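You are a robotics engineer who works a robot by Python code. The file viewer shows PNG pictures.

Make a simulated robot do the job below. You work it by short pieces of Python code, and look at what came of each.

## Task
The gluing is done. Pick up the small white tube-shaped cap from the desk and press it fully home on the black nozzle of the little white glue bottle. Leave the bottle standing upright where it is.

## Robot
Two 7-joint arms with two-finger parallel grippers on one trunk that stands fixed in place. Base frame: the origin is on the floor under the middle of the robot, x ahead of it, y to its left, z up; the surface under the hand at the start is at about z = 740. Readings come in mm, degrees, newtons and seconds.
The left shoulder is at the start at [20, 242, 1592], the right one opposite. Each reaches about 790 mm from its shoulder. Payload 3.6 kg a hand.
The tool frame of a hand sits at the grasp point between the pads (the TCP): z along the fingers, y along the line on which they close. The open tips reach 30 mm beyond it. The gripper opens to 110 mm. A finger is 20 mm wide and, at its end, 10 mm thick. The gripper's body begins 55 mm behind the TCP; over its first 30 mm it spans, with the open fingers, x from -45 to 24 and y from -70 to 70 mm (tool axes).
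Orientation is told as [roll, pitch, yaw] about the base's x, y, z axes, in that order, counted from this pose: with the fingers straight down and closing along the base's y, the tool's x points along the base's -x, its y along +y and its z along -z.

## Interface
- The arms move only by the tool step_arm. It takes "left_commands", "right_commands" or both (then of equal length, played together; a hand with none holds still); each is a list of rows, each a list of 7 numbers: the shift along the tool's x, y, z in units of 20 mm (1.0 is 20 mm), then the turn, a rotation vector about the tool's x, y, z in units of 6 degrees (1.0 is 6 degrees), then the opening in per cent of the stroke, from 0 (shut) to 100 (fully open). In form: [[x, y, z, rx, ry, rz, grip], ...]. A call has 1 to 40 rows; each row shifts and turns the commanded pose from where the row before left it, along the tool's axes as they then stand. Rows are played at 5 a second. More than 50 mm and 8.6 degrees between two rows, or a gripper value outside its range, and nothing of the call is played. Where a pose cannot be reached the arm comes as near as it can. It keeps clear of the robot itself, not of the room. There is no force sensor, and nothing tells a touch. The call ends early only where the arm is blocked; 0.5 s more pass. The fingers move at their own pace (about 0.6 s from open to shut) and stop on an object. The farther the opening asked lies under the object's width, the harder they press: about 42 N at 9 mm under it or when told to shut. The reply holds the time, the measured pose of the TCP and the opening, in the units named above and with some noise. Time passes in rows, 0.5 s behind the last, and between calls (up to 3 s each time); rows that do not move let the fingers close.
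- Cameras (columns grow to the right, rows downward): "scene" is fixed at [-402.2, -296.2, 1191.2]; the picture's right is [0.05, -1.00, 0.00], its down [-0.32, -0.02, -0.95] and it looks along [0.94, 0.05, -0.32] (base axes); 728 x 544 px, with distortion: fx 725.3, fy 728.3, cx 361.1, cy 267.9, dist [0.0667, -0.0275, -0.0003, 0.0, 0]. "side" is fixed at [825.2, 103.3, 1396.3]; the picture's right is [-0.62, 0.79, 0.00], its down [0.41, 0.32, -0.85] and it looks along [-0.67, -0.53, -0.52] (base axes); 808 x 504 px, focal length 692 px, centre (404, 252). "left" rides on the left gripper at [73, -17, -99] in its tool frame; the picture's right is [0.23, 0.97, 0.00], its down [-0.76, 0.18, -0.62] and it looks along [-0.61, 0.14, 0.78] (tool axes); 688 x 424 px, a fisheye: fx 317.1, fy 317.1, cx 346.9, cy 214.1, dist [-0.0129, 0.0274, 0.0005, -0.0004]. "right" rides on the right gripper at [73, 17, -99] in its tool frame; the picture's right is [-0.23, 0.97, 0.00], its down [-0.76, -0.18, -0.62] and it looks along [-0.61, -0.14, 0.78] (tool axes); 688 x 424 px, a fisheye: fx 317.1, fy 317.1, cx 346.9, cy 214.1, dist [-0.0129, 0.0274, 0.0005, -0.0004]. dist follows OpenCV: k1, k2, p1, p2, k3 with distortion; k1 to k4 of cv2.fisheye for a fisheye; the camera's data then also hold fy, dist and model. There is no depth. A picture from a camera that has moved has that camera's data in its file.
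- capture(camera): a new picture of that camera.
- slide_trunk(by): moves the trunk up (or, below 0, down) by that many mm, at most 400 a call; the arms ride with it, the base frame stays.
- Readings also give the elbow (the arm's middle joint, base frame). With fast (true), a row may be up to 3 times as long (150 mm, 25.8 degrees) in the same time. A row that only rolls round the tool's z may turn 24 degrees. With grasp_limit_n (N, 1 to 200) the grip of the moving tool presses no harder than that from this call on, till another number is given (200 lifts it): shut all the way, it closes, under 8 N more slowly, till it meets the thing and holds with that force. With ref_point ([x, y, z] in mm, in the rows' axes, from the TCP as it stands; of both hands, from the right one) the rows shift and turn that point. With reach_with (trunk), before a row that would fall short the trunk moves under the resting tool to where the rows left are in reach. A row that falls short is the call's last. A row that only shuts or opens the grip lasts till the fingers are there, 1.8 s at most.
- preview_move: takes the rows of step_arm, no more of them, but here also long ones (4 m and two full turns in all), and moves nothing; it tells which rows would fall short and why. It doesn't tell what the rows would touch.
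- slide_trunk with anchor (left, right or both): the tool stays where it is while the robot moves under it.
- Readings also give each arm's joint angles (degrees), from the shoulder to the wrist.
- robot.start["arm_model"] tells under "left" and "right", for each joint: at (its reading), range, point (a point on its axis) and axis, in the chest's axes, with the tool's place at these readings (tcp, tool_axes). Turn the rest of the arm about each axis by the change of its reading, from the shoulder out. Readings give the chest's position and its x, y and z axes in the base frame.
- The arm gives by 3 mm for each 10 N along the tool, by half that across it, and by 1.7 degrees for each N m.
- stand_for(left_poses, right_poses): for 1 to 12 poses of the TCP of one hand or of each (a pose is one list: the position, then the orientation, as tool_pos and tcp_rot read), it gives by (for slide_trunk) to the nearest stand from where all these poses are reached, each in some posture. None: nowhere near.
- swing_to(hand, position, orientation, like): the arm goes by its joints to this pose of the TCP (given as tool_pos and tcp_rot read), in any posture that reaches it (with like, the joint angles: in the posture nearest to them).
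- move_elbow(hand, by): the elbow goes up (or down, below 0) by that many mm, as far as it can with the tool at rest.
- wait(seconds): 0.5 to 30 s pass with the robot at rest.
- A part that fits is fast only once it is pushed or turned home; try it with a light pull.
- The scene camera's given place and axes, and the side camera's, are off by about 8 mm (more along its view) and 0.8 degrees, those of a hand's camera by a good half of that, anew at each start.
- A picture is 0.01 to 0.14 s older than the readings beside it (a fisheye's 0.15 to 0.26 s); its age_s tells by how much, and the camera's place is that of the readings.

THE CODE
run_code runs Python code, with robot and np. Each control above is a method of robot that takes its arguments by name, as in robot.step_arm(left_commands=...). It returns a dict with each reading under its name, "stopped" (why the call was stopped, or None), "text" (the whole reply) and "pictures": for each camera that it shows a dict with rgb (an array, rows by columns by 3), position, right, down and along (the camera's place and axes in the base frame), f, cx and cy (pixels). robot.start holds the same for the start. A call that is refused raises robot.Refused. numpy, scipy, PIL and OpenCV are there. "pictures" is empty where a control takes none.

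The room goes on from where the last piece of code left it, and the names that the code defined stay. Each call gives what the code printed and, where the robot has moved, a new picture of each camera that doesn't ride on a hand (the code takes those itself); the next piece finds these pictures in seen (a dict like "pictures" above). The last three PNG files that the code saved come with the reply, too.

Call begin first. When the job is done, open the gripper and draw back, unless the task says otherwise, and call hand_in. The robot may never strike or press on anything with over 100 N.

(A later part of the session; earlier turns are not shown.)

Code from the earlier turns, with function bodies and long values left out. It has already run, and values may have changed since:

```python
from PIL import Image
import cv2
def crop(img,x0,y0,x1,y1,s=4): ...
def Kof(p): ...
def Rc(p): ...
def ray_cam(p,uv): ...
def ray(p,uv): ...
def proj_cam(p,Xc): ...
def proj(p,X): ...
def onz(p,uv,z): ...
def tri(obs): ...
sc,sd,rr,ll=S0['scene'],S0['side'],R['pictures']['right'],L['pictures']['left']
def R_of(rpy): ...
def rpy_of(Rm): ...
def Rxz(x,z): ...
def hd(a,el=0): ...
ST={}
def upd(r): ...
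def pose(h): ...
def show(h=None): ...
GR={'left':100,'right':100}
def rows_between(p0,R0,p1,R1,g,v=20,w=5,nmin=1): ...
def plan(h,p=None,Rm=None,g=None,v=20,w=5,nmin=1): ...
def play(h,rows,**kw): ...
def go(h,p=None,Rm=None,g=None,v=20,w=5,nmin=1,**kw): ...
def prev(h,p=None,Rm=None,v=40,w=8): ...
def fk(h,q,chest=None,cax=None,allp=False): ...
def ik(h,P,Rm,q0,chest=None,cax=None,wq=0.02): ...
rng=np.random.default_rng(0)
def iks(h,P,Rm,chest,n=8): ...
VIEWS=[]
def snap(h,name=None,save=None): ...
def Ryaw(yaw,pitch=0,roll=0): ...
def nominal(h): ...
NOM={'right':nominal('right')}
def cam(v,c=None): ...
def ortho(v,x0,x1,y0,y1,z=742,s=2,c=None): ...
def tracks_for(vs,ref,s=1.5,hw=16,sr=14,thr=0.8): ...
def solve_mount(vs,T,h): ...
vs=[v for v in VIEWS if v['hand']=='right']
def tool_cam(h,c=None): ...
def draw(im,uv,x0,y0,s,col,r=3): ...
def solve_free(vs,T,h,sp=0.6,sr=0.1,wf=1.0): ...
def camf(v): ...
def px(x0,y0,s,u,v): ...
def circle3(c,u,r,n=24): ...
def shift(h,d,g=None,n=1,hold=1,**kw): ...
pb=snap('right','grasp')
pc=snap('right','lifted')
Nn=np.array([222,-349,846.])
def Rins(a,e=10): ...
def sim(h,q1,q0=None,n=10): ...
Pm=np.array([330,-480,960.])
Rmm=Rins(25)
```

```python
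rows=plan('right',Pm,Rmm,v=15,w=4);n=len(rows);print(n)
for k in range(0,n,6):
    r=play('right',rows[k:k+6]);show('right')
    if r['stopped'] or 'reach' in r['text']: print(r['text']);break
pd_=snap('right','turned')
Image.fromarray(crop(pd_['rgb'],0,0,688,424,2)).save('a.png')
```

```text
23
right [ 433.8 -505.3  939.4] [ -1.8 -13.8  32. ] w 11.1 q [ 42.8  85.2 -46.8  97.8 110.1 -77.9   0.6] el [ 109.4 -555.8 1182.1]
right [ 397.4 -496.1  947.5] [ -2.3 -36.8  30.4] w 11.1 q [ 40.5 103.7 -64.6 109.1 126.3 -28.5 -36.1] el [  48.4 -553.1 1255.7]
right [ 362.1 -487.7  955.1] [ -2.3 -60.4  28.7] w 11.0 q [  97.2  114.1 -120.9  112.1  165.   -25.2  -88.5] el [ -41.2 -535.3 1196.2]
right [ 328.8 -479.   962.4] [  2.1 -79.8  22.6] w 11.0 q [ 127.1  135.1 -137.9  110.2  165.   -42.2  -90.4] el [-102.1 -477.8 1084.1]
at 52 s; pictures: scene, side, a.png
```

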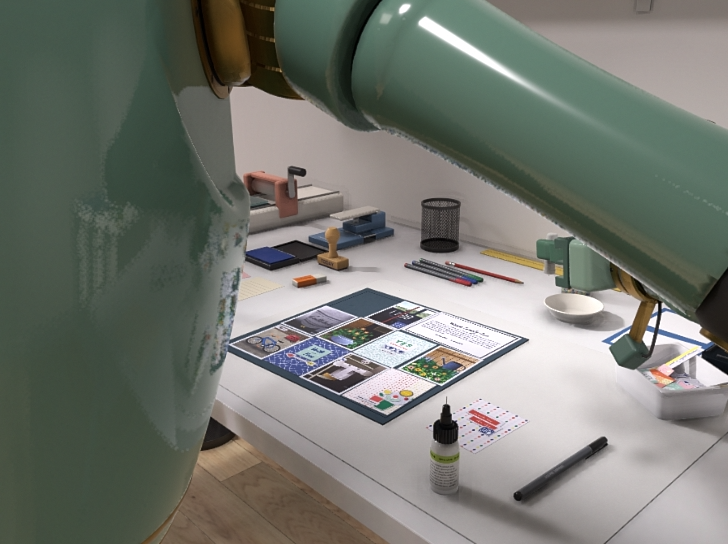

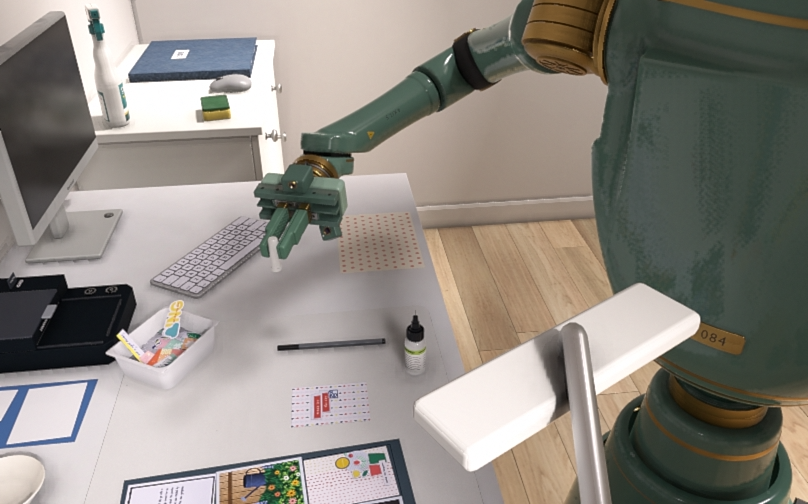

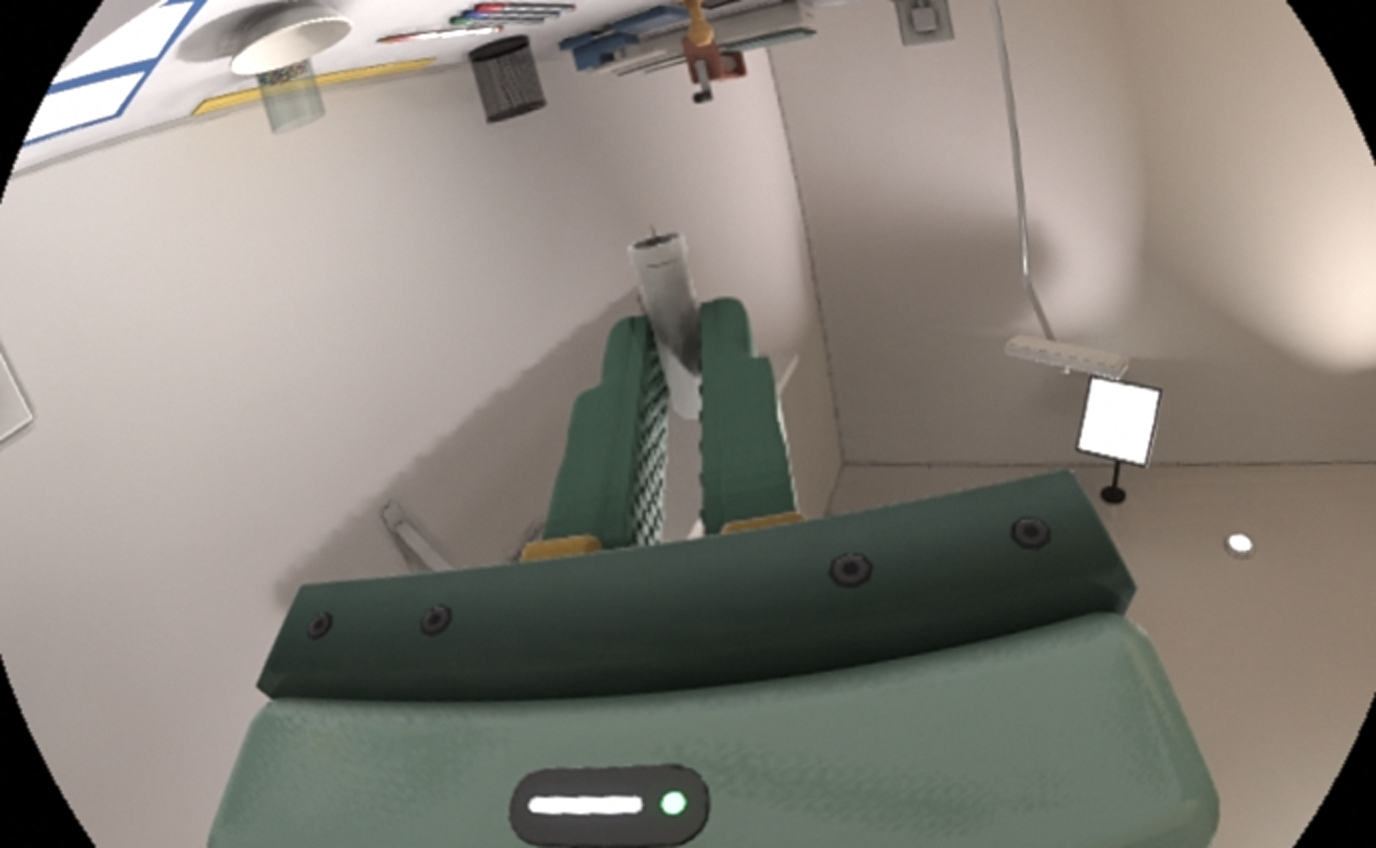

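```python
r=upd(robot.slide_trunk(by=100));show()
P,Rm=pose('right')
cands=[]
for Pt in (np.array([300,-480,1000.]),):
  for q0 in ([0,80,-60,110,50,80,-50],[-30,60,-20,110,10,60,0],[40,80,-100,110,50,80,-30]):
    q1,e=ik('right',Pt,Rins(30),np.array(q0,float));print(q1,e);cands.append(q1)
    if e<1: sim('right',q1)
```

```text
left [309.2 189.7 918.7] [ -0.3 -39.9   0. ] w 109.9 q [-27.3   2.1 -12.5 134.2   9.3 -75.9  32.7] el [ -90.1  244.3 1025.2]
right [ 329.2 -479.8 1061.6] [  2.  -79.7  23. ] w 11.0 q [ 137.9  141.1 -138.6  108.4  144.8  -49.   -70.6] el [-107.7 -454.7 1131.6]
chest [22.0, -0.3, 1308.5] [-422.0, 341.0] t 53.7
[ -7.02  95.63 -63.    97.06  39.16  76.64 -14.63] 0.010674775749579531
0.0 tip [ 356. -467. 1056.] cam [ 209. -516.  993.] z [ 0.89  0.42 -0.18] wr [ 160. -558. 1096.] el [-108. -453. 1130.]
0.1 tip [ 322. -549. 1029.] cam [ 158. -570. 1003.] z [ 0.9   0.18 -0.41] wr [ 125. -588. 1118.] el [-132. -472. 1185.]
0.2 tip [ 295. -621. 1031.] cam [ 128. -617. 1026.] z [ 0.85 -0.05 -0.52] wr [ 108. -610. 1146.] el [-138. -490. 1241.]
0.3 tip [ 286. -674. 1052.] cam [ 120. -654. 1054.] z [ 0.81 -0.22 -0.54] wr [ 107. -625. 1171.] el [-127. -505. 1292.]
0.4 tip [ 299. -700. 1078.] cam [ 133. -678. 1075.] z [ 0.81 -0.31 -0.49] wr [ 120. -632. 1186.] el [-103. -519. 1333.]
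0.5 tip [ 327. -698. 1094.] cam [ 161. -688. 1082.] z [ 0.85 -0.29 -0.43] wr [ 139. -633. 1188.] el [ -69. -530. 1360.]
0.6 tip [ 358. -670. 1093.] cam [ 193. -681. 1072.] z [ 0.91 -0.19 -0.38] wr [ 159. -628. 1176.] el [ -33. -539. 1373.]
0.7 tip [ 380. -624. 1075.] cam [ 219. -658. 1044.] z [ 0.94 -0.03 -0.34] wr [ 173. -618. 1150.] el [   2. -546. 1372.]
0.8 tip [ 382. -569. 1047.] cam [ 229. -621. 1006.] z [ 0.94  0.16 -0.3 ] wr [ 176. -605. 1114.] el [  31. -551. 1358.]
0.9 tip [ 363. -513. 1018.] cam [ 217. -576.  965.] z [ 0.9   0.35 -0.25] wr [ 164. -590. 1073.] el [  49. -554. 1336.]
1.0 tip [ 326. -465.  995.] cam [ 184. -527.  930.] z [ 0.85  0.49 -0.17] wr [ 138. -574. 1033.] el [  56. -555. 1310.]
[-30.64  97.73 -42.81  97.05  41.41  80.71 -17.92] 0.015142851587763318
0.0 tip [ 356. -467. 1056.] cam [ 209. -516.  993.] z [ 0.89  0.42 -0.18] wr [ 160. -558. 1096.] el [-108. -453. 1130.]
0.1 tip [ 313. -560. 1032.] cam [ 149. -578. 1008.] z [ 0.89  0.15 -0.42] wr [ 116. -593. 1124.] el [-137. -472. 1193.]
0.2 tip [ 281. -639. 1043.] cam [ 114. -631. 1041.] z [ 0.84 -0.1  -0.54] wr [  96. -618. 1161.] el [-144. -489. 1258.]
0.3 tip [ 274. -694. 1075.] cam [ 109. -671. 1078.] z [ 0.8  -0.27 -0.54] wr [  99. -633. 1194.] el [-129. -504. 1316.]
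0.4 tip [ 296. -716. 1107.] cam [ 130. -695. 1106.] z [ 0.8  -0.35 -0.48] wr [ 119. -640. 1214.] el [ -98. -517. 1361.]
0.5 tip [ 334. -706. 1123.] cam [ 167. -702. 1113.] z [ 0.85 -0.31 -0.42] wr [ 146. -638. 1215.] el [ -57. -528. 1389.]
0.6 tip [ 373. -670. 1115.] cam [ 207. -690. 1097.] z [ 0.91 -0.18 -0.38] wr [ 173. -631. 1197.] el [ -13. -537. 1399.]
0.7 tip [ 395. -617. 1087.] cam [ 236. -661. 1060.] z [ 0.94  0.   -0.35] wr [ 189. -618. 1164.] el [  27. -543. 1391.]
0.8 tip [ 394. -559. 1052.] cam [ 244. -620. 1013.] z [ 0.93  0.2  -0.31] wr [ 190. -603. 1120.] el [  56. -548. 1371.]
0.9 tip [ 369. -506. 1018.] cam [ 225. -573.  966.] z [ 0.89  0.37 -0.25] wr [ 173. -588. 1074.] el [  71. -552. 1343.]
1.0 tip [ 326. -465.  995.] cam [ 184. -527.  930.] z [ 0.85  0.49 -0.17] wr [ 138. -574. 1033.] el [  72. -554. 1314.]
[  35.04   95.07 -101.18   97.06   36.19   72.25  -10.68] 0.008159131515317795
0.0 tip [ 356. -467. 1056.] cam [ 209. -516.  993.] z [ 0.89  0.42 -0.18] wr [ 160. -558. 1096.] el [-108. -453. 1130.]
0.1 tip [ 337. -529. 1024.] cam [ 174. -554.  993.] z [ 0.9   0.22 -0.38] wr [ 139. -578. 1107.] el [-122. -471. 1171.]
0.2 tip [ 319. -587. 1011.] cam [ 152. -589. 1001.] z [ 0.87  0.03 -0.49] wr [ 127. -593. 1120.] el [-126. -489. 1212.]
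0.3 tip [ 309. -634. 1015.] cam [ 142. -619. 1011.] z [ 0.84 -0.13 -0.53] wr [ 124. -605. 1131.] el [-120. -504. 1250.]
0.4 tip [ 310. -663. 1028.] cam [ 145. -641. 1021.] z [ 0.84 -0.23 -0.5 ] wr [ 126. -612. 1137.] el [-105. -517. 1283.]
0.5 tip [ 323. -671. 1041.] cam [ 158. -654. 1025.] z [ 0.86 -0.25 -0.44] wr [ 133. -615. 1137.] el [ -84. -529. 1308.]
0.6 tip [ 342. -656. 1048.] cam [ 177. -654. 1020.] z [ 0.91 -0.19 -0.37] wr [ 142. -614. 1130.] el [ -58. -538. 1325.]
0.7 tip [ 357. -623. 1044.] cam [ 195. -640. 1006.] z [ 0.94 -0.06 -0.32] wr [ 149. -610. 1115.] el [ -30. -546. 1332.]
0.8 tip [ 362. -576. 1031.] cam [ 206. -613.  984.] z [ 0.95  0.11 -0.28] wr [ 153. -601. 1092.] el [  -4. -551. 1331.]
0.9 tip [ 352. -521. 1012.] cam [ 204. -574.  957.] z [ 0.92  0.31 -0.24] wr [ 149. -589. 1064.] el [  20. -554. 1321.]
1.0 tip [ 326. -465.  995.] cam [ 184. -527.  930.] z [ 0.85  0.49 -0.17] wr [ 138. -574. 1033.] el [  37. -555. 1304.]
at 54 s; pictures: scene, side
```

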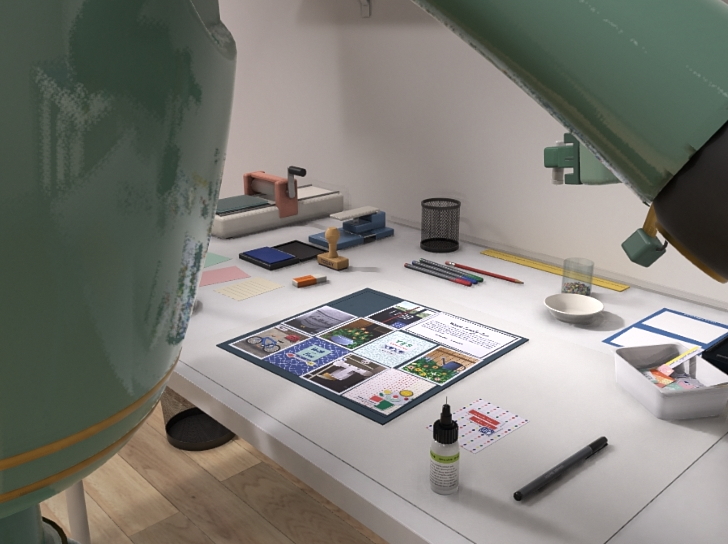

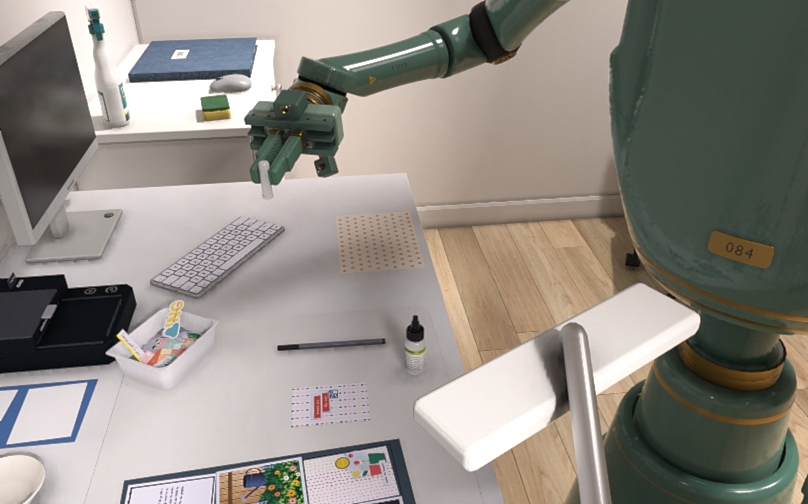

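```python
print('monitor near bottom corner',tri([(sd,(28,247)),(cam(vs[0]),(98,693-424+0))]) ,onz(sd,(28,247),830),onz(sd,(97,150),830),onz(sd,(28,247),880))
print(tri([(sd,(28,247)),(cam(vs[0]),(74,307))]))
mon=onz(sd,(28,247),880)
if np.hypot(mon[0]-330,mon[1]+670)>170:
    r=upd(robot.swing_to(hand='right',position=[300,-480,1000],orientation=[float(a) for a in rpy_of(Rins(30))],like=[float(a) for a in cands[2]]));print(r['text'])
```

```text
monitor near bottom corner (array([ 444.89, -945.91,  777.99]), [45.29, 45.29]) [ 453.5  -944.91  830.  ] [  171.71 -1212.92   830.  ] [ 486.31 -852.37  880.  ]
(array([ 453.15, -945.76,  831.81]), [2.03, 2.03])
Traceback (most recent call last):
  File "code24", line 6, in <module>
    r=upd(robot.swing_to(hand='right',position=[300,-480,1000],orientation=[float(a) for a in rpy_of(Rins(30))],like=[float(a) for a in cands[2]]));print(r['text'])
          ~~~~~~~~~~~~~~^^^^^^^^^^^^^^^^^^^^^^^^^^^^^^^^^^^^^^^^^^^^^^^^^^^^^^^^^^^^^^^^^^^^^^^^^^^^^^^^^^^^^^^^^^^^^^^^^^^^^^^^^^^^^^^^^^^^^^^^^^
Refused: it found no way there; nothing moved
at 54 s; pictures: scene, side
```

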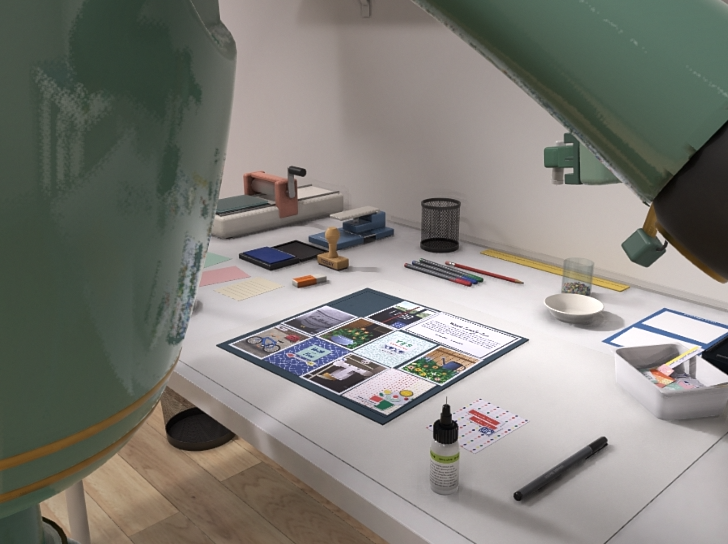

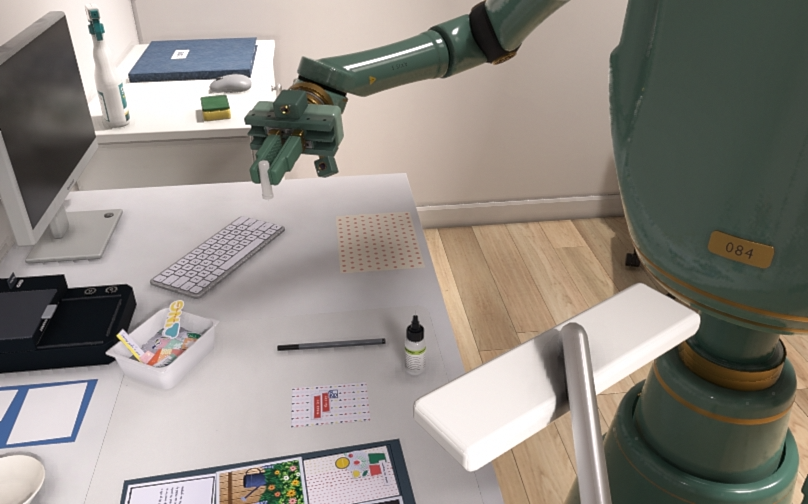

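```python
qa=np.array(ST['right_joint angles']);qb=cands[2]
def swing_q(h,q):
    P,Rm=fk(h,q)
    r=upd(robot.swing_to(hand=h,position=[float(a) for a in P],orientation=[float(a) for a in rpy_of(Rm)],like=[float(a) for a in q]));show(h);return r
for t in (0.25,0.55,1.0):
    q=qa+(qb-qa)*t;print('aim',q)
    try: r=swing_q('right',q)
    except robot.Refused as e: print(t,e);break
    if r['stopped']: break
```

```text
aim [ 112.19  129.59 -129.24  105.57  117.65  -18.69  -55.62]
right [ 286.4 -610.7 1026.3] [-19.8 -56.3  19.7] w 11.0 q [ 113.2  130.  -129.3  105.3  117.   -20.   -54.8] el [-126.  -495.1 1230.2]
aim [  81.33  115.78 -118.02  102.17   85.06   17.69  -37.65]
0.55 it found no way there; nothing moved
at 55 s; pictures: scene, side
```

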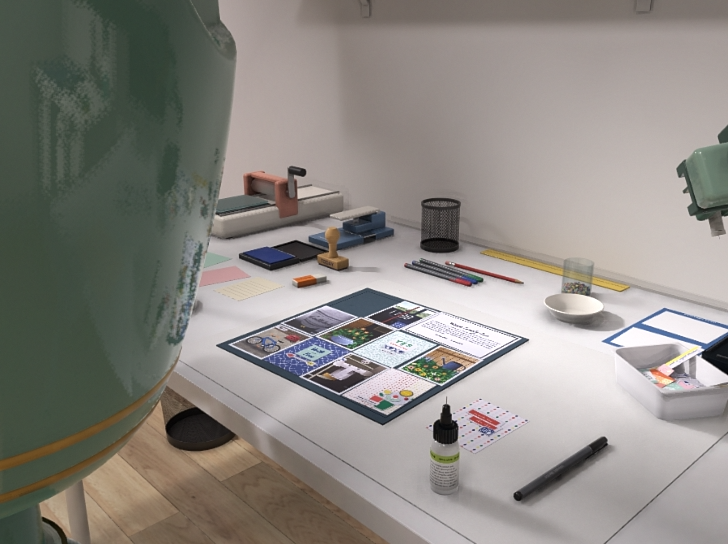

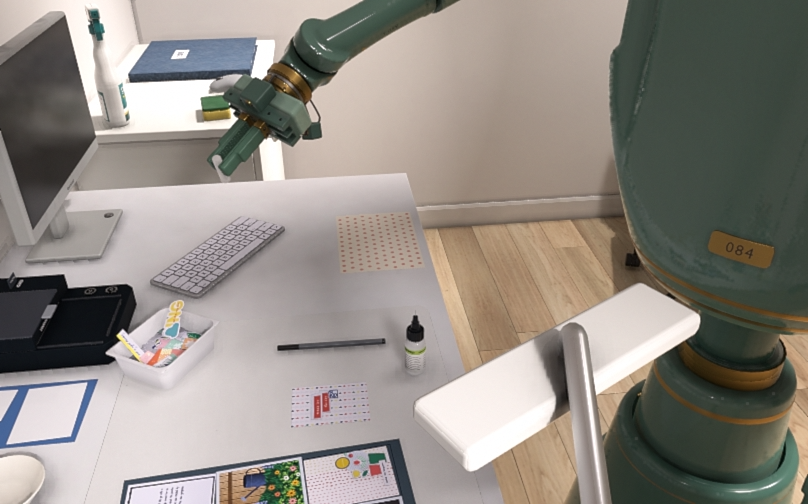

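```python
done=False
for nm,q in [('t.8',qa+(qb-qa)*.8),('t1',qb),('t.7',qa+(qb-qa)*.7),('c0',cands[0]),('t.45',qa+(qb-qa)*.45)]:
    print(nm,q,fk('right',q)[0])
    try: r=swing_q('right',q);done=True;break
    except robot.Refused as e: print(e)
```

```text
t.8 [  55.62  104.27 -108.66   99.33   57.91   48.    -22.67] [ 333.34 -579.01 1039.28]
it found no way there; nothing moved
t1 [  35.04   95.07 -101.18   97.06   36.19   72.25  -10.68] [ 299.72 -479.93 1000.21]
it found no way there; nothing moved
t.7 [  65.9   108.88 -112.4   100.46   68.77   35.88  -28.66] [ 328.47 -621.1  1053.65]
it found no way there; nothing moved
c0 [ -7.02  95.63 -63.    97.06  39.16  76.64 -14.63] [ 299.71 -479.93 1000.21]
it found no way there; nothing moved
t.45 [  91.61  120.38 -121.76  103.3    95.92    5.56  -43.64] [ 290.15 -661.84 1049.41]
right [ 289.9 -662.5 1047.2] [-41.8 -51.3  32. ] w 11.0 q [  85.9  118.7 -119.7  103.4   95.9    9.9  -43.1] el [ -85.8 -523.4 1308.1]
at 57 s; pictures: scene, side
```

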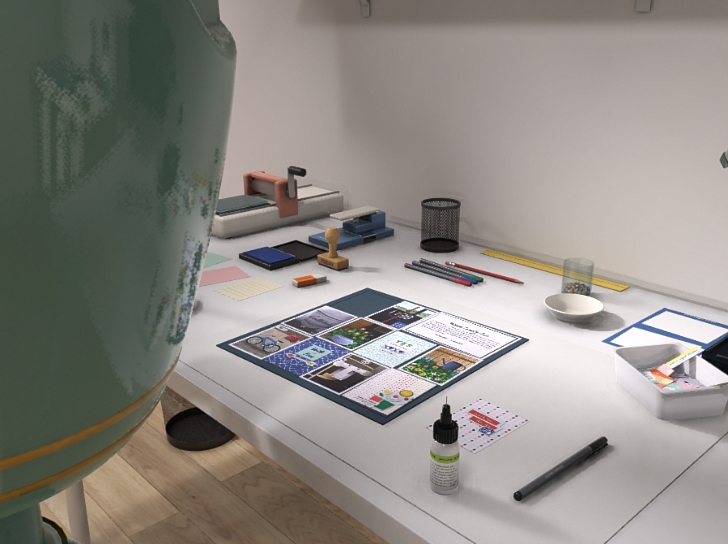

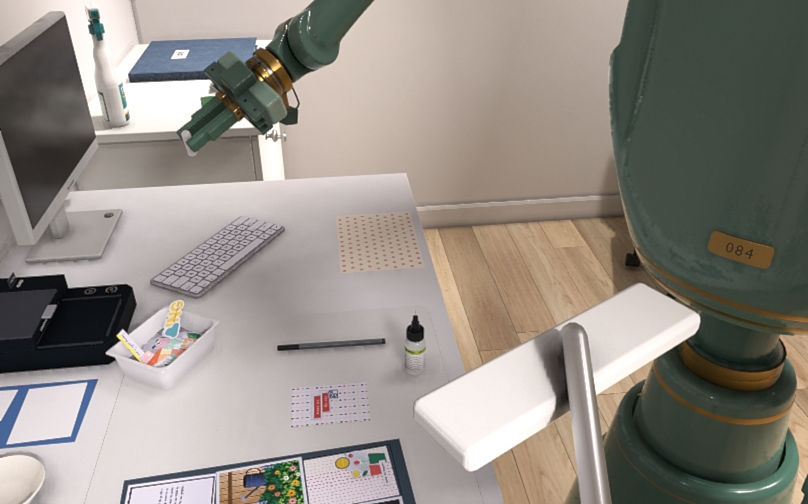

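```python
def rows_q(h,q1,n=10,v=25,w=6):
    q0=np.array(ST[h+'_joint angles']);p0,R0=pose(h);rows=[]
    for t in np.linspace(0,1,n+1)[1:]:
        P,Rm=fk(h,q0+(q1-q0)*t);rows+=rows_between(p0,R0,P,Rm,GR[h],v,w);p0,R0=P,Rm
    return rows
rows=rows_q('right',qb,12);print(len(rows),robot.preview_move(right_commands=rows)['text'])
for k in range(0,len(rows),5):
    r=play('right',rows[k:k+5]);show('right')
    if r['stopped'] or 'reach' in r['text']: print(r['text']);break
```

```text
15 every row is in reach
right [ 325.  -622.2 1053. ] [-52.6 -56.4  53.2] w 11.0 q [  79.6  111.7 -120.7  101.1   65.    28.5  -24.3] el [ -51.5 -539.4 1314.7]
right [ 322.4 -534.4 1022.5] [-41.6 -70.9  61. ] w 11.0 q [  70.5  102.6 -124.5   98.6   42.5   53.3  -11.2] el [  -5.8 -548.2 1311.9]
right [ 299.2 -480.1 1002.2] [  1.5 -80.1  29. ] w 11.0 q [  65.8   96.6 -128.4   97.    32.4   68.8   -6.4] el [  20.7 -551.8 1300. ]
at 61 s; pictures: scene, side
```

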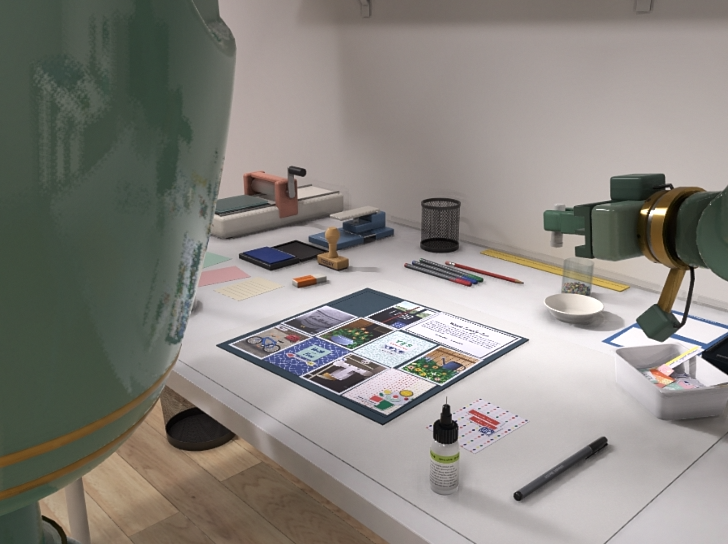

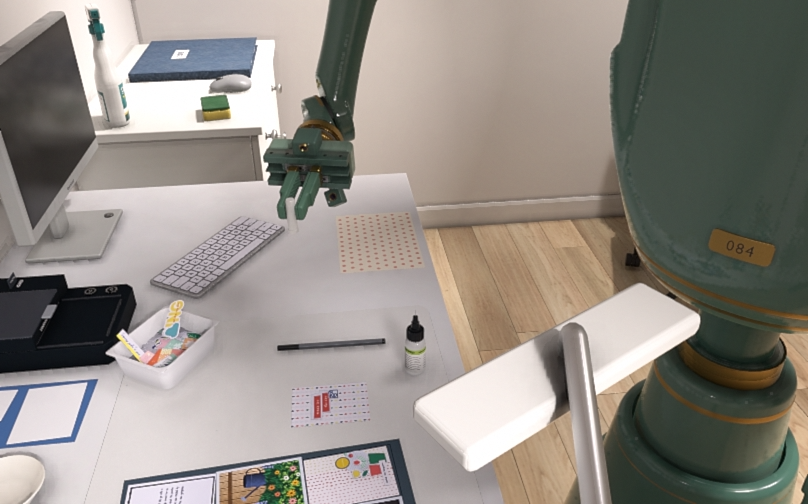

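```python
P,Rm=pose('right')
X,e=tri([(seen['scene'],(661,341)),(seen['side'],(336,206))]);print('cam low',X,e,Rm.T@(X-P),X[2]-P[2])
X,e=tri([(seen['scene'],(557,246)),(seen['side'],(292,231))]);print('cap mouth',X,e,Rm.T@(X-P),X[2]-P[2])
pl=snap('left','l0');NOM['left']=nominal('left');print(NOM['left'])
def cam_at(h,P,Rm):
    o=tool_cam(h);o['position']=P+Rm@o['position']
    for k in('right','down','along'): o[k]=Rm@o[k]
    return o
r=upd(robot.slide_trunk(by=-100));show()
def lpose(a,el,dx,dz,z):
    Rm=Rxz(hd(a-90),hd(a,el));P=Nn-dx*Rm[:,0]-dz*hd(a);P[2]=z;return P,Rm
for args in [(-85,-10,52,25,840),(-85,-25,52,25,825),(-90,-20,52,25,830),(-80,-20,52,25,830),(-95,-20,52,25,830)]:
    P,Rm=lpose(*args);c=cam_at('left',P,Rm)
    q,e=ik('left',P,Rm,np.array([40,-10,-90,60,30,20,80.]))
    print(args,P,'cam',c['position'],'d',np.linalg.norm(c['position']-Nn).round(),'\n  ',proj(c,[Nn+[0,0,50],Nn,Nn-[0,0,32],Nn-[0,0,105]]).round().tolist(),q,round(e,1),robot.stand_for(left_poses=[list(P)+list(rpy_of(Rm))])['text'])
```

```text
cam low [ 184.29 -524.7   928.19] [0.11, 0.11] [  93.91   19.51 -107.11] -74.01060169135133
cap mouth [ 325.3  -463.58  969.92] [1.49, 1.49] [26.5   0.85 35.97] -32.282933763175606
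(array([ 72.68, -16.32, -98.36]), array([[ 0.23, -0.76, -0.61],
       [ 0.97,  0.18,  0.14],
       [-0.  , -0.62,  0.78]]))
left [309.7 189.2 820.4] [ -0.2 -40.1  -0.1] w 109.9 q [-28.6   2.7 -13.2 137.    6.9 -73.   32.6] el [-94.2 250.6 937.6]
right [ 299.5 -479.9  902.8] [  0.9 -80.   29.5] w 11.0 q [ 25.9  97.  -93.3  98.9  35.5  77.7 -15.2] el [  58.1 -554.8 1216. ]
chest [45.0, -0.0, 1209.6] [-322.0, 441.0] t 62.5
(-85, -10, 52, 25, 840) [ 271.62 -319.56  840.  ] cam [ 191.03 -232.23  873.15] d 124.0 
   [[216.0, 40.0], [350.0, 56.0], [425.0, 74.0], [542.0, 114.0]] [ 38.13 -13.16 -91.55  64.95  35.69   1.07  85.58] 0.0 by: 0.0
(-85, -25, 52, 25, 825) [ 271.62 -319.56  825.  ] cam [ 192.05 -243.97  881.35] d 115.0 
   [[147.0, 48.0], [295.0, 51.0], [374.0, 61.0], [489.0, 87.0]] [ 38.28 -14.78 -88.15  68.29  36.58 -23.07  95.65] 0.0 by: -100.0
(-90, -20, 52, 25, 830) [ 274. -324.  830.] cam [ 201.32 -237.16  878.97] d 118.0 
   [[171.0, 44.0], [314.0, 52.0], [391.0, 64.0], [506.0, 95.0]] [  48.73  -15.89 -100.39   63.92   45.75   -6.87   92.86] 0.0 by: None
(-80, -20, 52, 25, 830) [ 268.87 -315.35  830.  ] cam [ 182.21 -242.45  878.97] d 118.0 
   [[171.0, 44.0], [314.0, 52.0], [391.0, 64.0], [506.0, 95.0]] [ 28.04 -13.66 -79.82  70.9   26.35 -20.99  92.06] 0.0 by: None
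(-95, -20, 52, 25, 830) [ 275.98 -328.63  830.  ] cam [ 211.15 -235.78  878.97] d 118.0 
   [[171.0, 44.0], [314.0, 52.0], [391.0, 64.0], [506.0, 95.0]] [ 39.02 -17.39 -83.63  59.12  89.07 -23.05  38.31] 0.1 by: -200.0
at 63 s; pictures: scene, side
```

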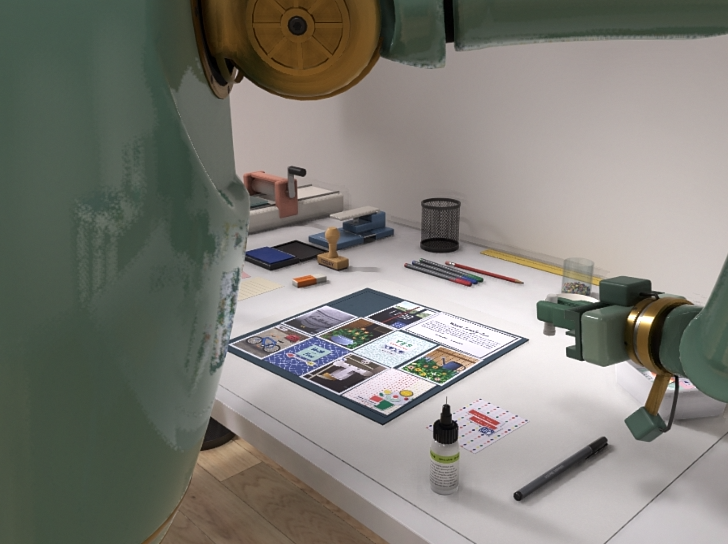

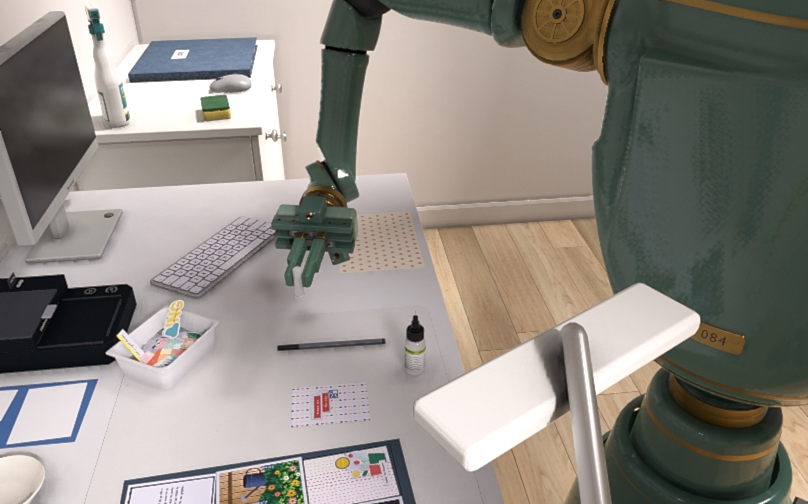

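```python
def path_rows(h,wps,g=None,v=25,w=6):
    p0,R0=pose(h);rows=[];g=GR[h] if g is None else g
    for P,Rm in wps:
        rows+=rows_between(p0,R0,np.array(P,float),Rm,g,v,w);p0,R0=np.array(P,float),Rm
    return rows
W1=([420,0,900],Rxz([0,-0.6,-1],hd(-30,-25)) )
W1=([420,0,900],Rxz(hd(-125,-30),hd(-35,-25)))
for args in [(-85,-10,52,35,840),(-90,-15,52,40,840),(-95,-15,52,45,845),(-90,-20,55,50,840),(-100,-15,50,50,845),(-85,-20,60,50,840)]:
    P,Rm=lpose(*args)
    W2=(P+[70,110,40],Rxz(hd(args[0]-80),hd(args[0]+10,-20)))
    rows=path_rows('left',[W1,W2,(P,Rm)],g=10,v=45,w=8)
    print(args,P,len(rows),robot.preview_move(left_commands=rows)['text'])
```

```text
(-85, -10, 52, 35, 840) [ 270.75 -309.6   840.  ] 16 every row is in reach
(-90, -15, 52, 40, 840) [ 274. -309.  840.] 17 every row is in reach
(-95, -15, 52, 45, 845) [ 277.72 -308.7   845.  ] 17 every row is in reach
(-90, -20, 55, 50, 840) [ 277. -299.  840.] 17 every row is in reach
(-100, -15, 50, 50, 845) [ 279.92 -308.44  845.  ] 18 every row is in reach
(-85, -20, 60, 50, 840) [ 277.41 -293.96  840.  ] 16 every row is in reach
at 63 s; pictures: scene, side
```

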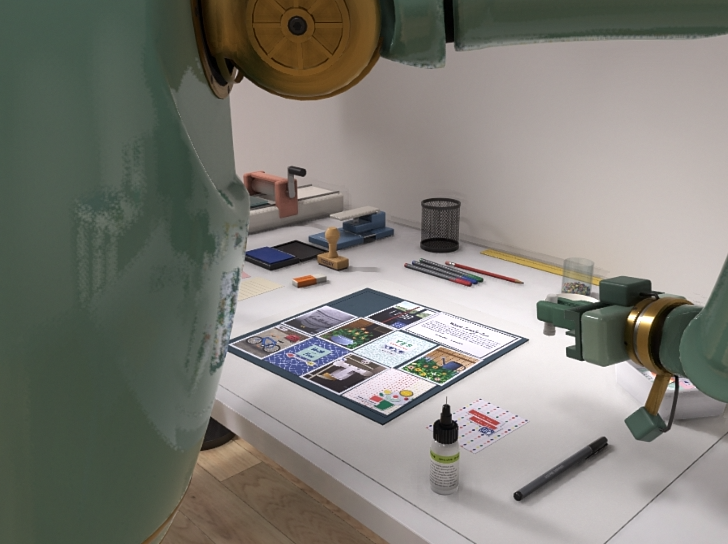

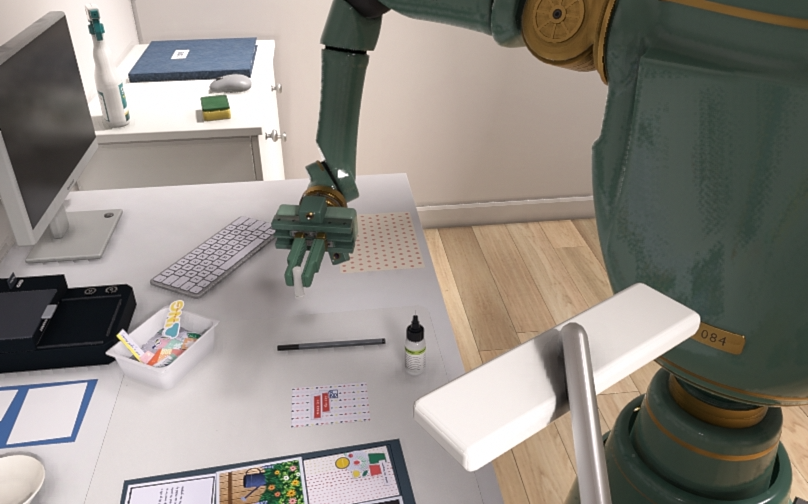

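```python
LP,LR=lpose(-92,-15,55,40,840)
W2=(LP+[70,110,40],Rxz(hd(-92-80),hd(-92+10,-20)))
r=play('left',path_rows('left',[W1],g=10));show('left');print('reach' in r['text'])
r=play('left',path_rows('left',[W2],g=10));show();print('reach' in r['text'])
upd(robot.wait(seconds=0.5));pl=snap('left','l1');Image.fromarray(crop(pl['rgb'],0,0,688,424,2)).save('a.png')
```

```text
left [420.5   1.1 897.7] [-62.1 -25.   42.5] w 11.3 q [ -4.6  -2.6 -27.5 122.   20.7 -56.8  63.2] el [ 27.4 213.2 896.5]
False
left [ 349.5 -201.6  882.2] [-70.    0.3   8.5] w 11.3 q [ 15.9  -5.9 -47.2  94.1  62.  -55.5  58.4] el [133.2 187.9 904.8]
right [ 298.  -478.8  902.5] [  1.2 -79.9  29.4] w 11.0 q [ 26.   97.  -93.3  98.9  35.5  77.7 -15.2] el [  60.1 -555.9 1216.7]
chest [45.6, -0.1, 1209.3] [-322.0, 441.0] t 67.3
False
at 68 s; pictures: scene, side, a.png
```

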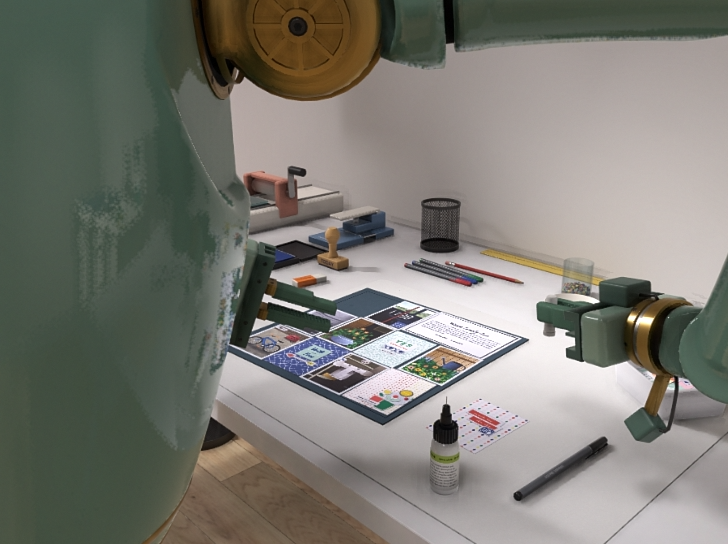

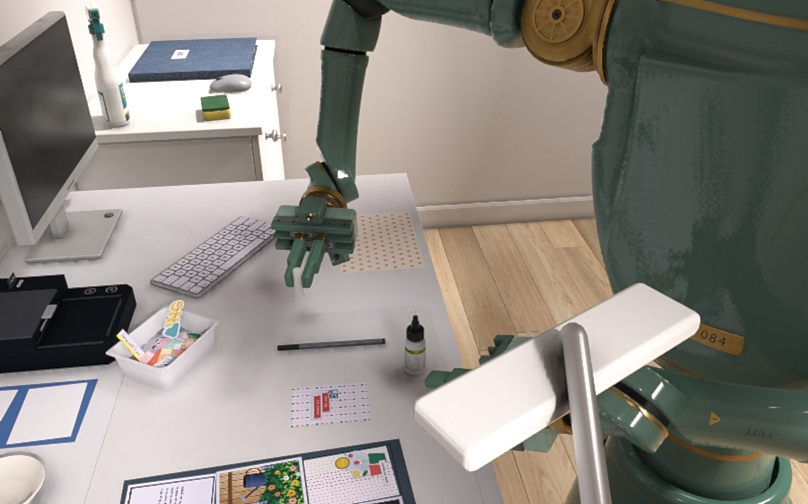

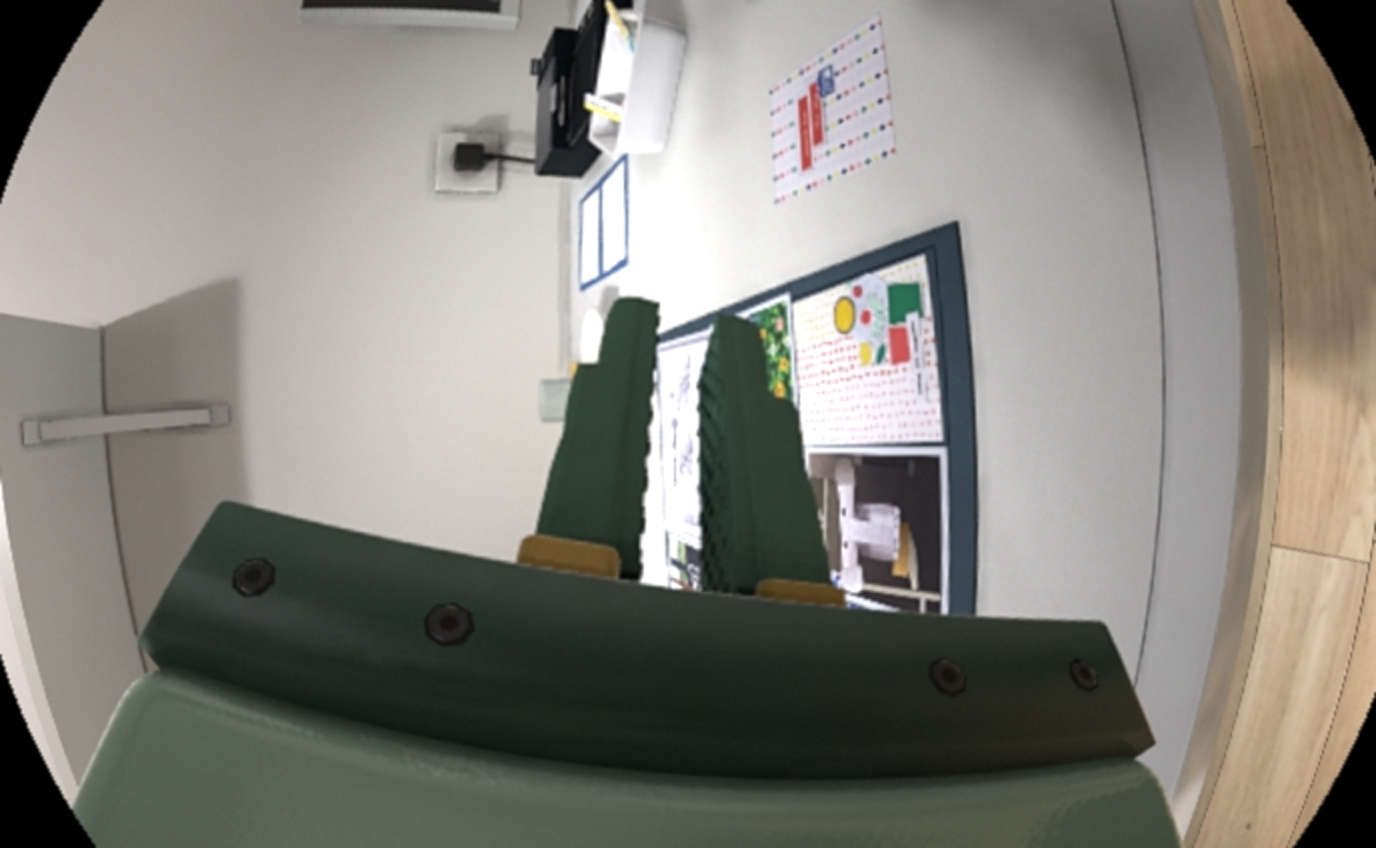

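```python
r=go('left',LP+[20,25,10],LR,v=15,w=4);print('reach' in r['text'])
upd(robot.wait(seconds=0.5));pl2=snap('left','l2')
r=go('left',LP,LR,v=10,w=4);print('reach' in r['text'])
upd(robot.wait(seconds=0.5));pl3=snap('left','l3')
Image.fromarray(crop(pl3['rgb'],0,0,688,424,2)).save('a.png')
Image.fromarray(np.rot90(crop(pl3['rgb'],290,10,550,150,5),-1)).save('b.png')
```

```text
left [ 297.8 -284.4  849.5] [-75.3  -0.2  -2.4] w 11.3 q [ 29.4  -9.8 -68.9  72.   84.1 -32.3  35.9] el [190.4 163.  929.4]
False
left [ 277.9 -311.5  839.6] [-74.6  -0.2  -2. ] w 11.3 q [ 36.1 -12.4 -82.1  66.6  86.5 -18.8  37.3] el [210.4 148.  948.3]
False
at 72 s; pictures: scene, side, a.png, b.png
```

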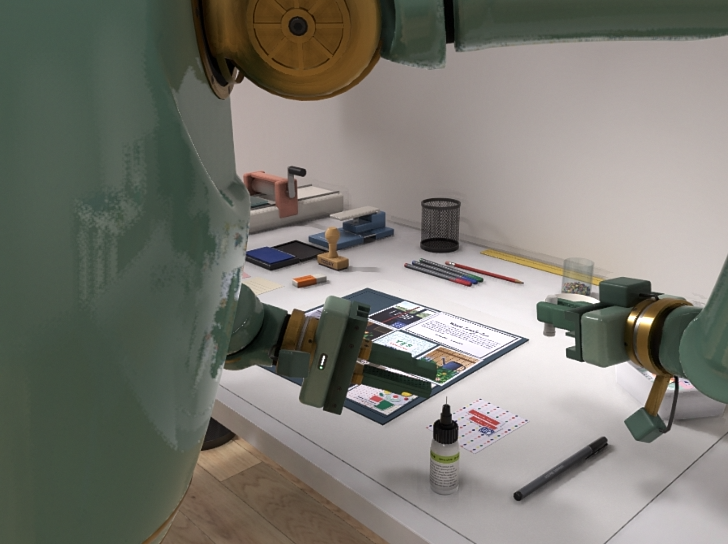

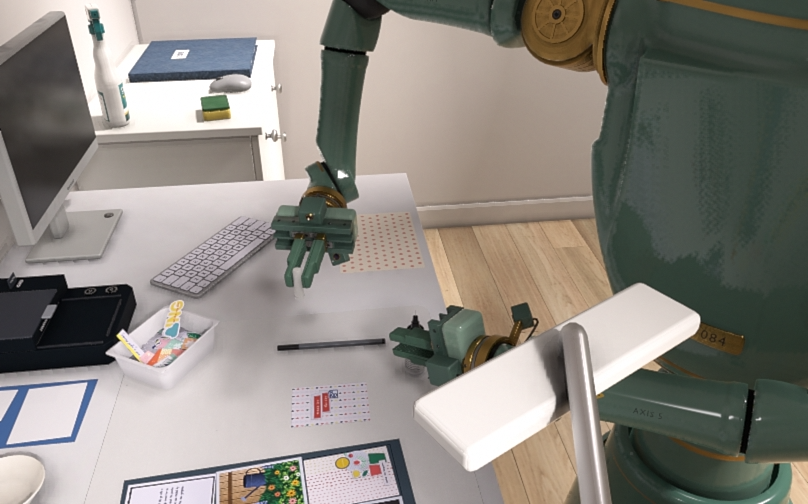

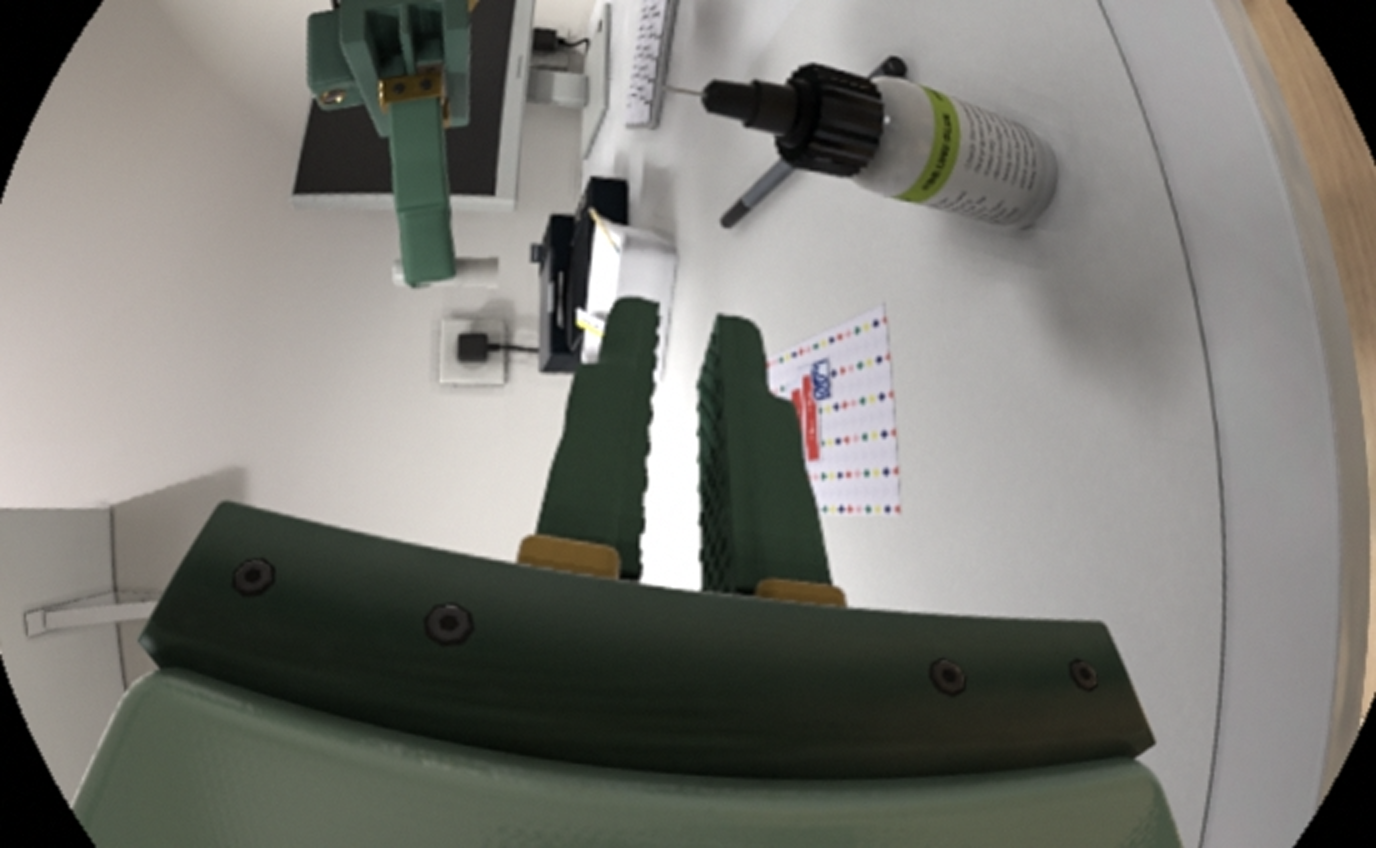

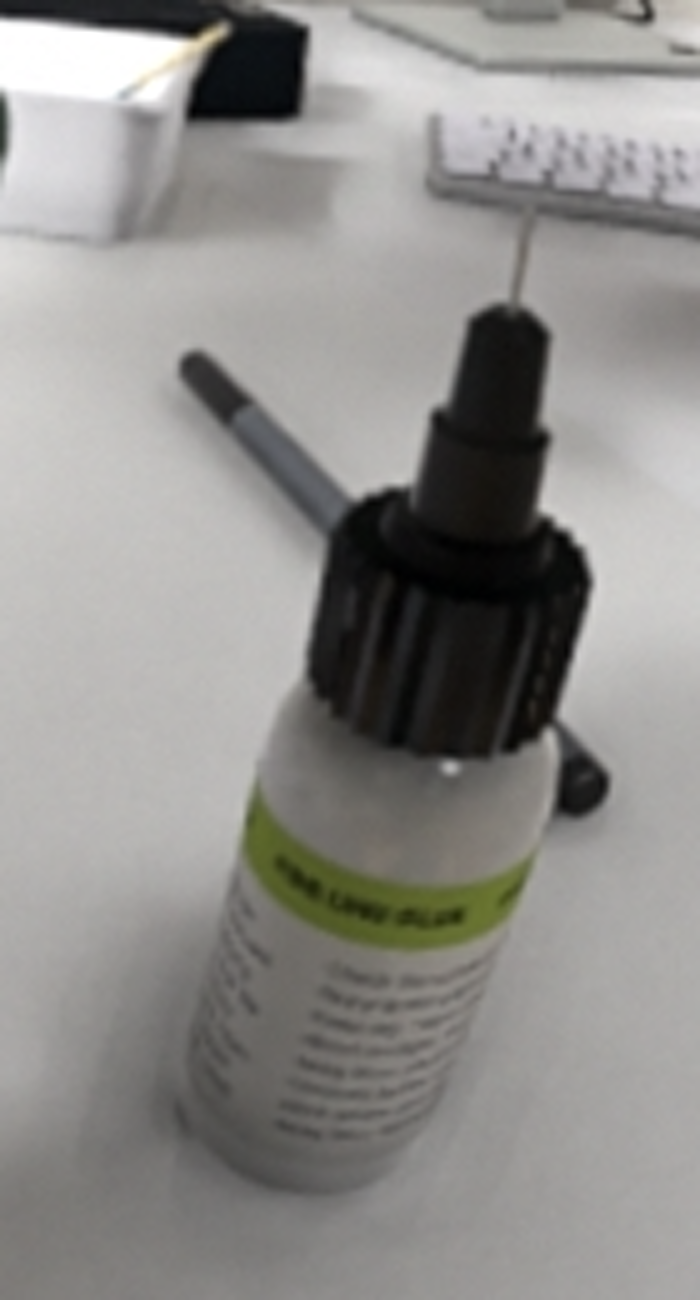

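```python
v0=VIEWS[1];print(v0['name'])
vr0=[v for v in VIEWS if v['name']=='r0'][0]
print('nozzle top',tri([(camf(vr0),(652/2-.25,176/2-.25)),(cam(pl3),(706/2,95/2)),(sc,(400+185/4-.4,340+260/4-.4))]))
print(tri([(camf(vr0),(652/2-.25,176/2-.25)),(cam(pl3),(706/2,95/2))]))
MOUTH=np.array([24.7,0,30.7]);AX=np.array([np.cos(np.radians(10)),0,np.sin(np.radians(10))])
RI=Rins(28)
Pt=np.array([221,-350,846+34.])-RI@MOUTH;print(Pt)
prev('right',Pt,RI,v=15)
r=go('right',Pt,RI,v=12,w=3);upd(robot.wait(seconds=0.5))
def avg(h,n=4,name=None):
    ps=[snap(h,name) if i==0 else robot.capture(camera=h)['pictures'][h] for i in range(n)]
    p=ps[0];p['rgb']=np.mean([q['rgb'].astype(np.float32) for q in ps],0).astype(np.float32) if n>1 else p['rgb'].astype(np.float32)
    return p
def rect(v,C,z0,z1,hw=20,s=12,gam=1.0,grid=True):
    p=cam(v) if 'hand' in v else v
    d=np.array(C[:2])-p['position'][:2];d/=np.linalg.norm(d);rt=np.array([d[1],-d[0],0])
    U,Z=np.meshgrid((np.arange(2*hw*s)+.5)/s-hw,z1-(np.arange(int((z1-z0)*s))+.5)/s)
    X=np.array([C[0],C[1],0])+U[...,None]*rt+Z[...,None]*[0,0,1]
    uv=proj(p,X.reshape(-1,3)).astype(np.float32).reshape(*U.shape,2)
    im=cv2.remap(v['rgb'].astype(np.float32),uv[...,0],uv[...,1],cv2.INTER_CUBIC)
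    if not grid: return im,rt
    im=(255*(np.clip(im,0,255)/255)**gam).astype(np.uint8)
    for z in range(int(np.ceil(z0/5)*5),int(z1),5):
        y=int((z1-z)*s);cv2.line(im,(0,y),(10,y),(255,0,0),1);cv2.putText(im,str(z),(12,y+4),0,0.4,(255,0,0),1)
    for u in range(-hw+5,hw,5):
        x=int((u+hw)*s);cv2.line(im,(x,0),(x,10 if u else 25),(255,0,0),1);cv2.line(im,(x,im.shape[0]),(x,im.shape[0]-(10 if u else 25)),(255,0,0),1)
    return im,rt
a=avg('left');b=avg('right')
Image.fromarray(np.hstack([rect(v,Nn,800,930,25,9,0.8)[0] for v in (a,b,robot.capture(camera='scene')['pictures']['scene'])])).save('a.png')
Image.fromarray(np.vstack([a['rgb'],b['rgb']]).astype(np.uint8)).save('b.png')
```

```text
r1
nozzle top (array([ 219.32, -347.01,  840.56]), [2.64, 2.32, 0.52])
(array([ 219.27, -347.18,  840.04]), [2.46, 2.46])
[ 198.09 -362.18  909.66]
every row is in reach
right [ 199.2 -362.4  911.1] [  0.5 -80.   27.3] w 11.0 q [  18.7   96.4 -107.1  123.1   40.5   86.3  -52.2] el [  54.2 -554.2 1213.4]
at 76 s; pictures: scene, side, a.png, b.png
```

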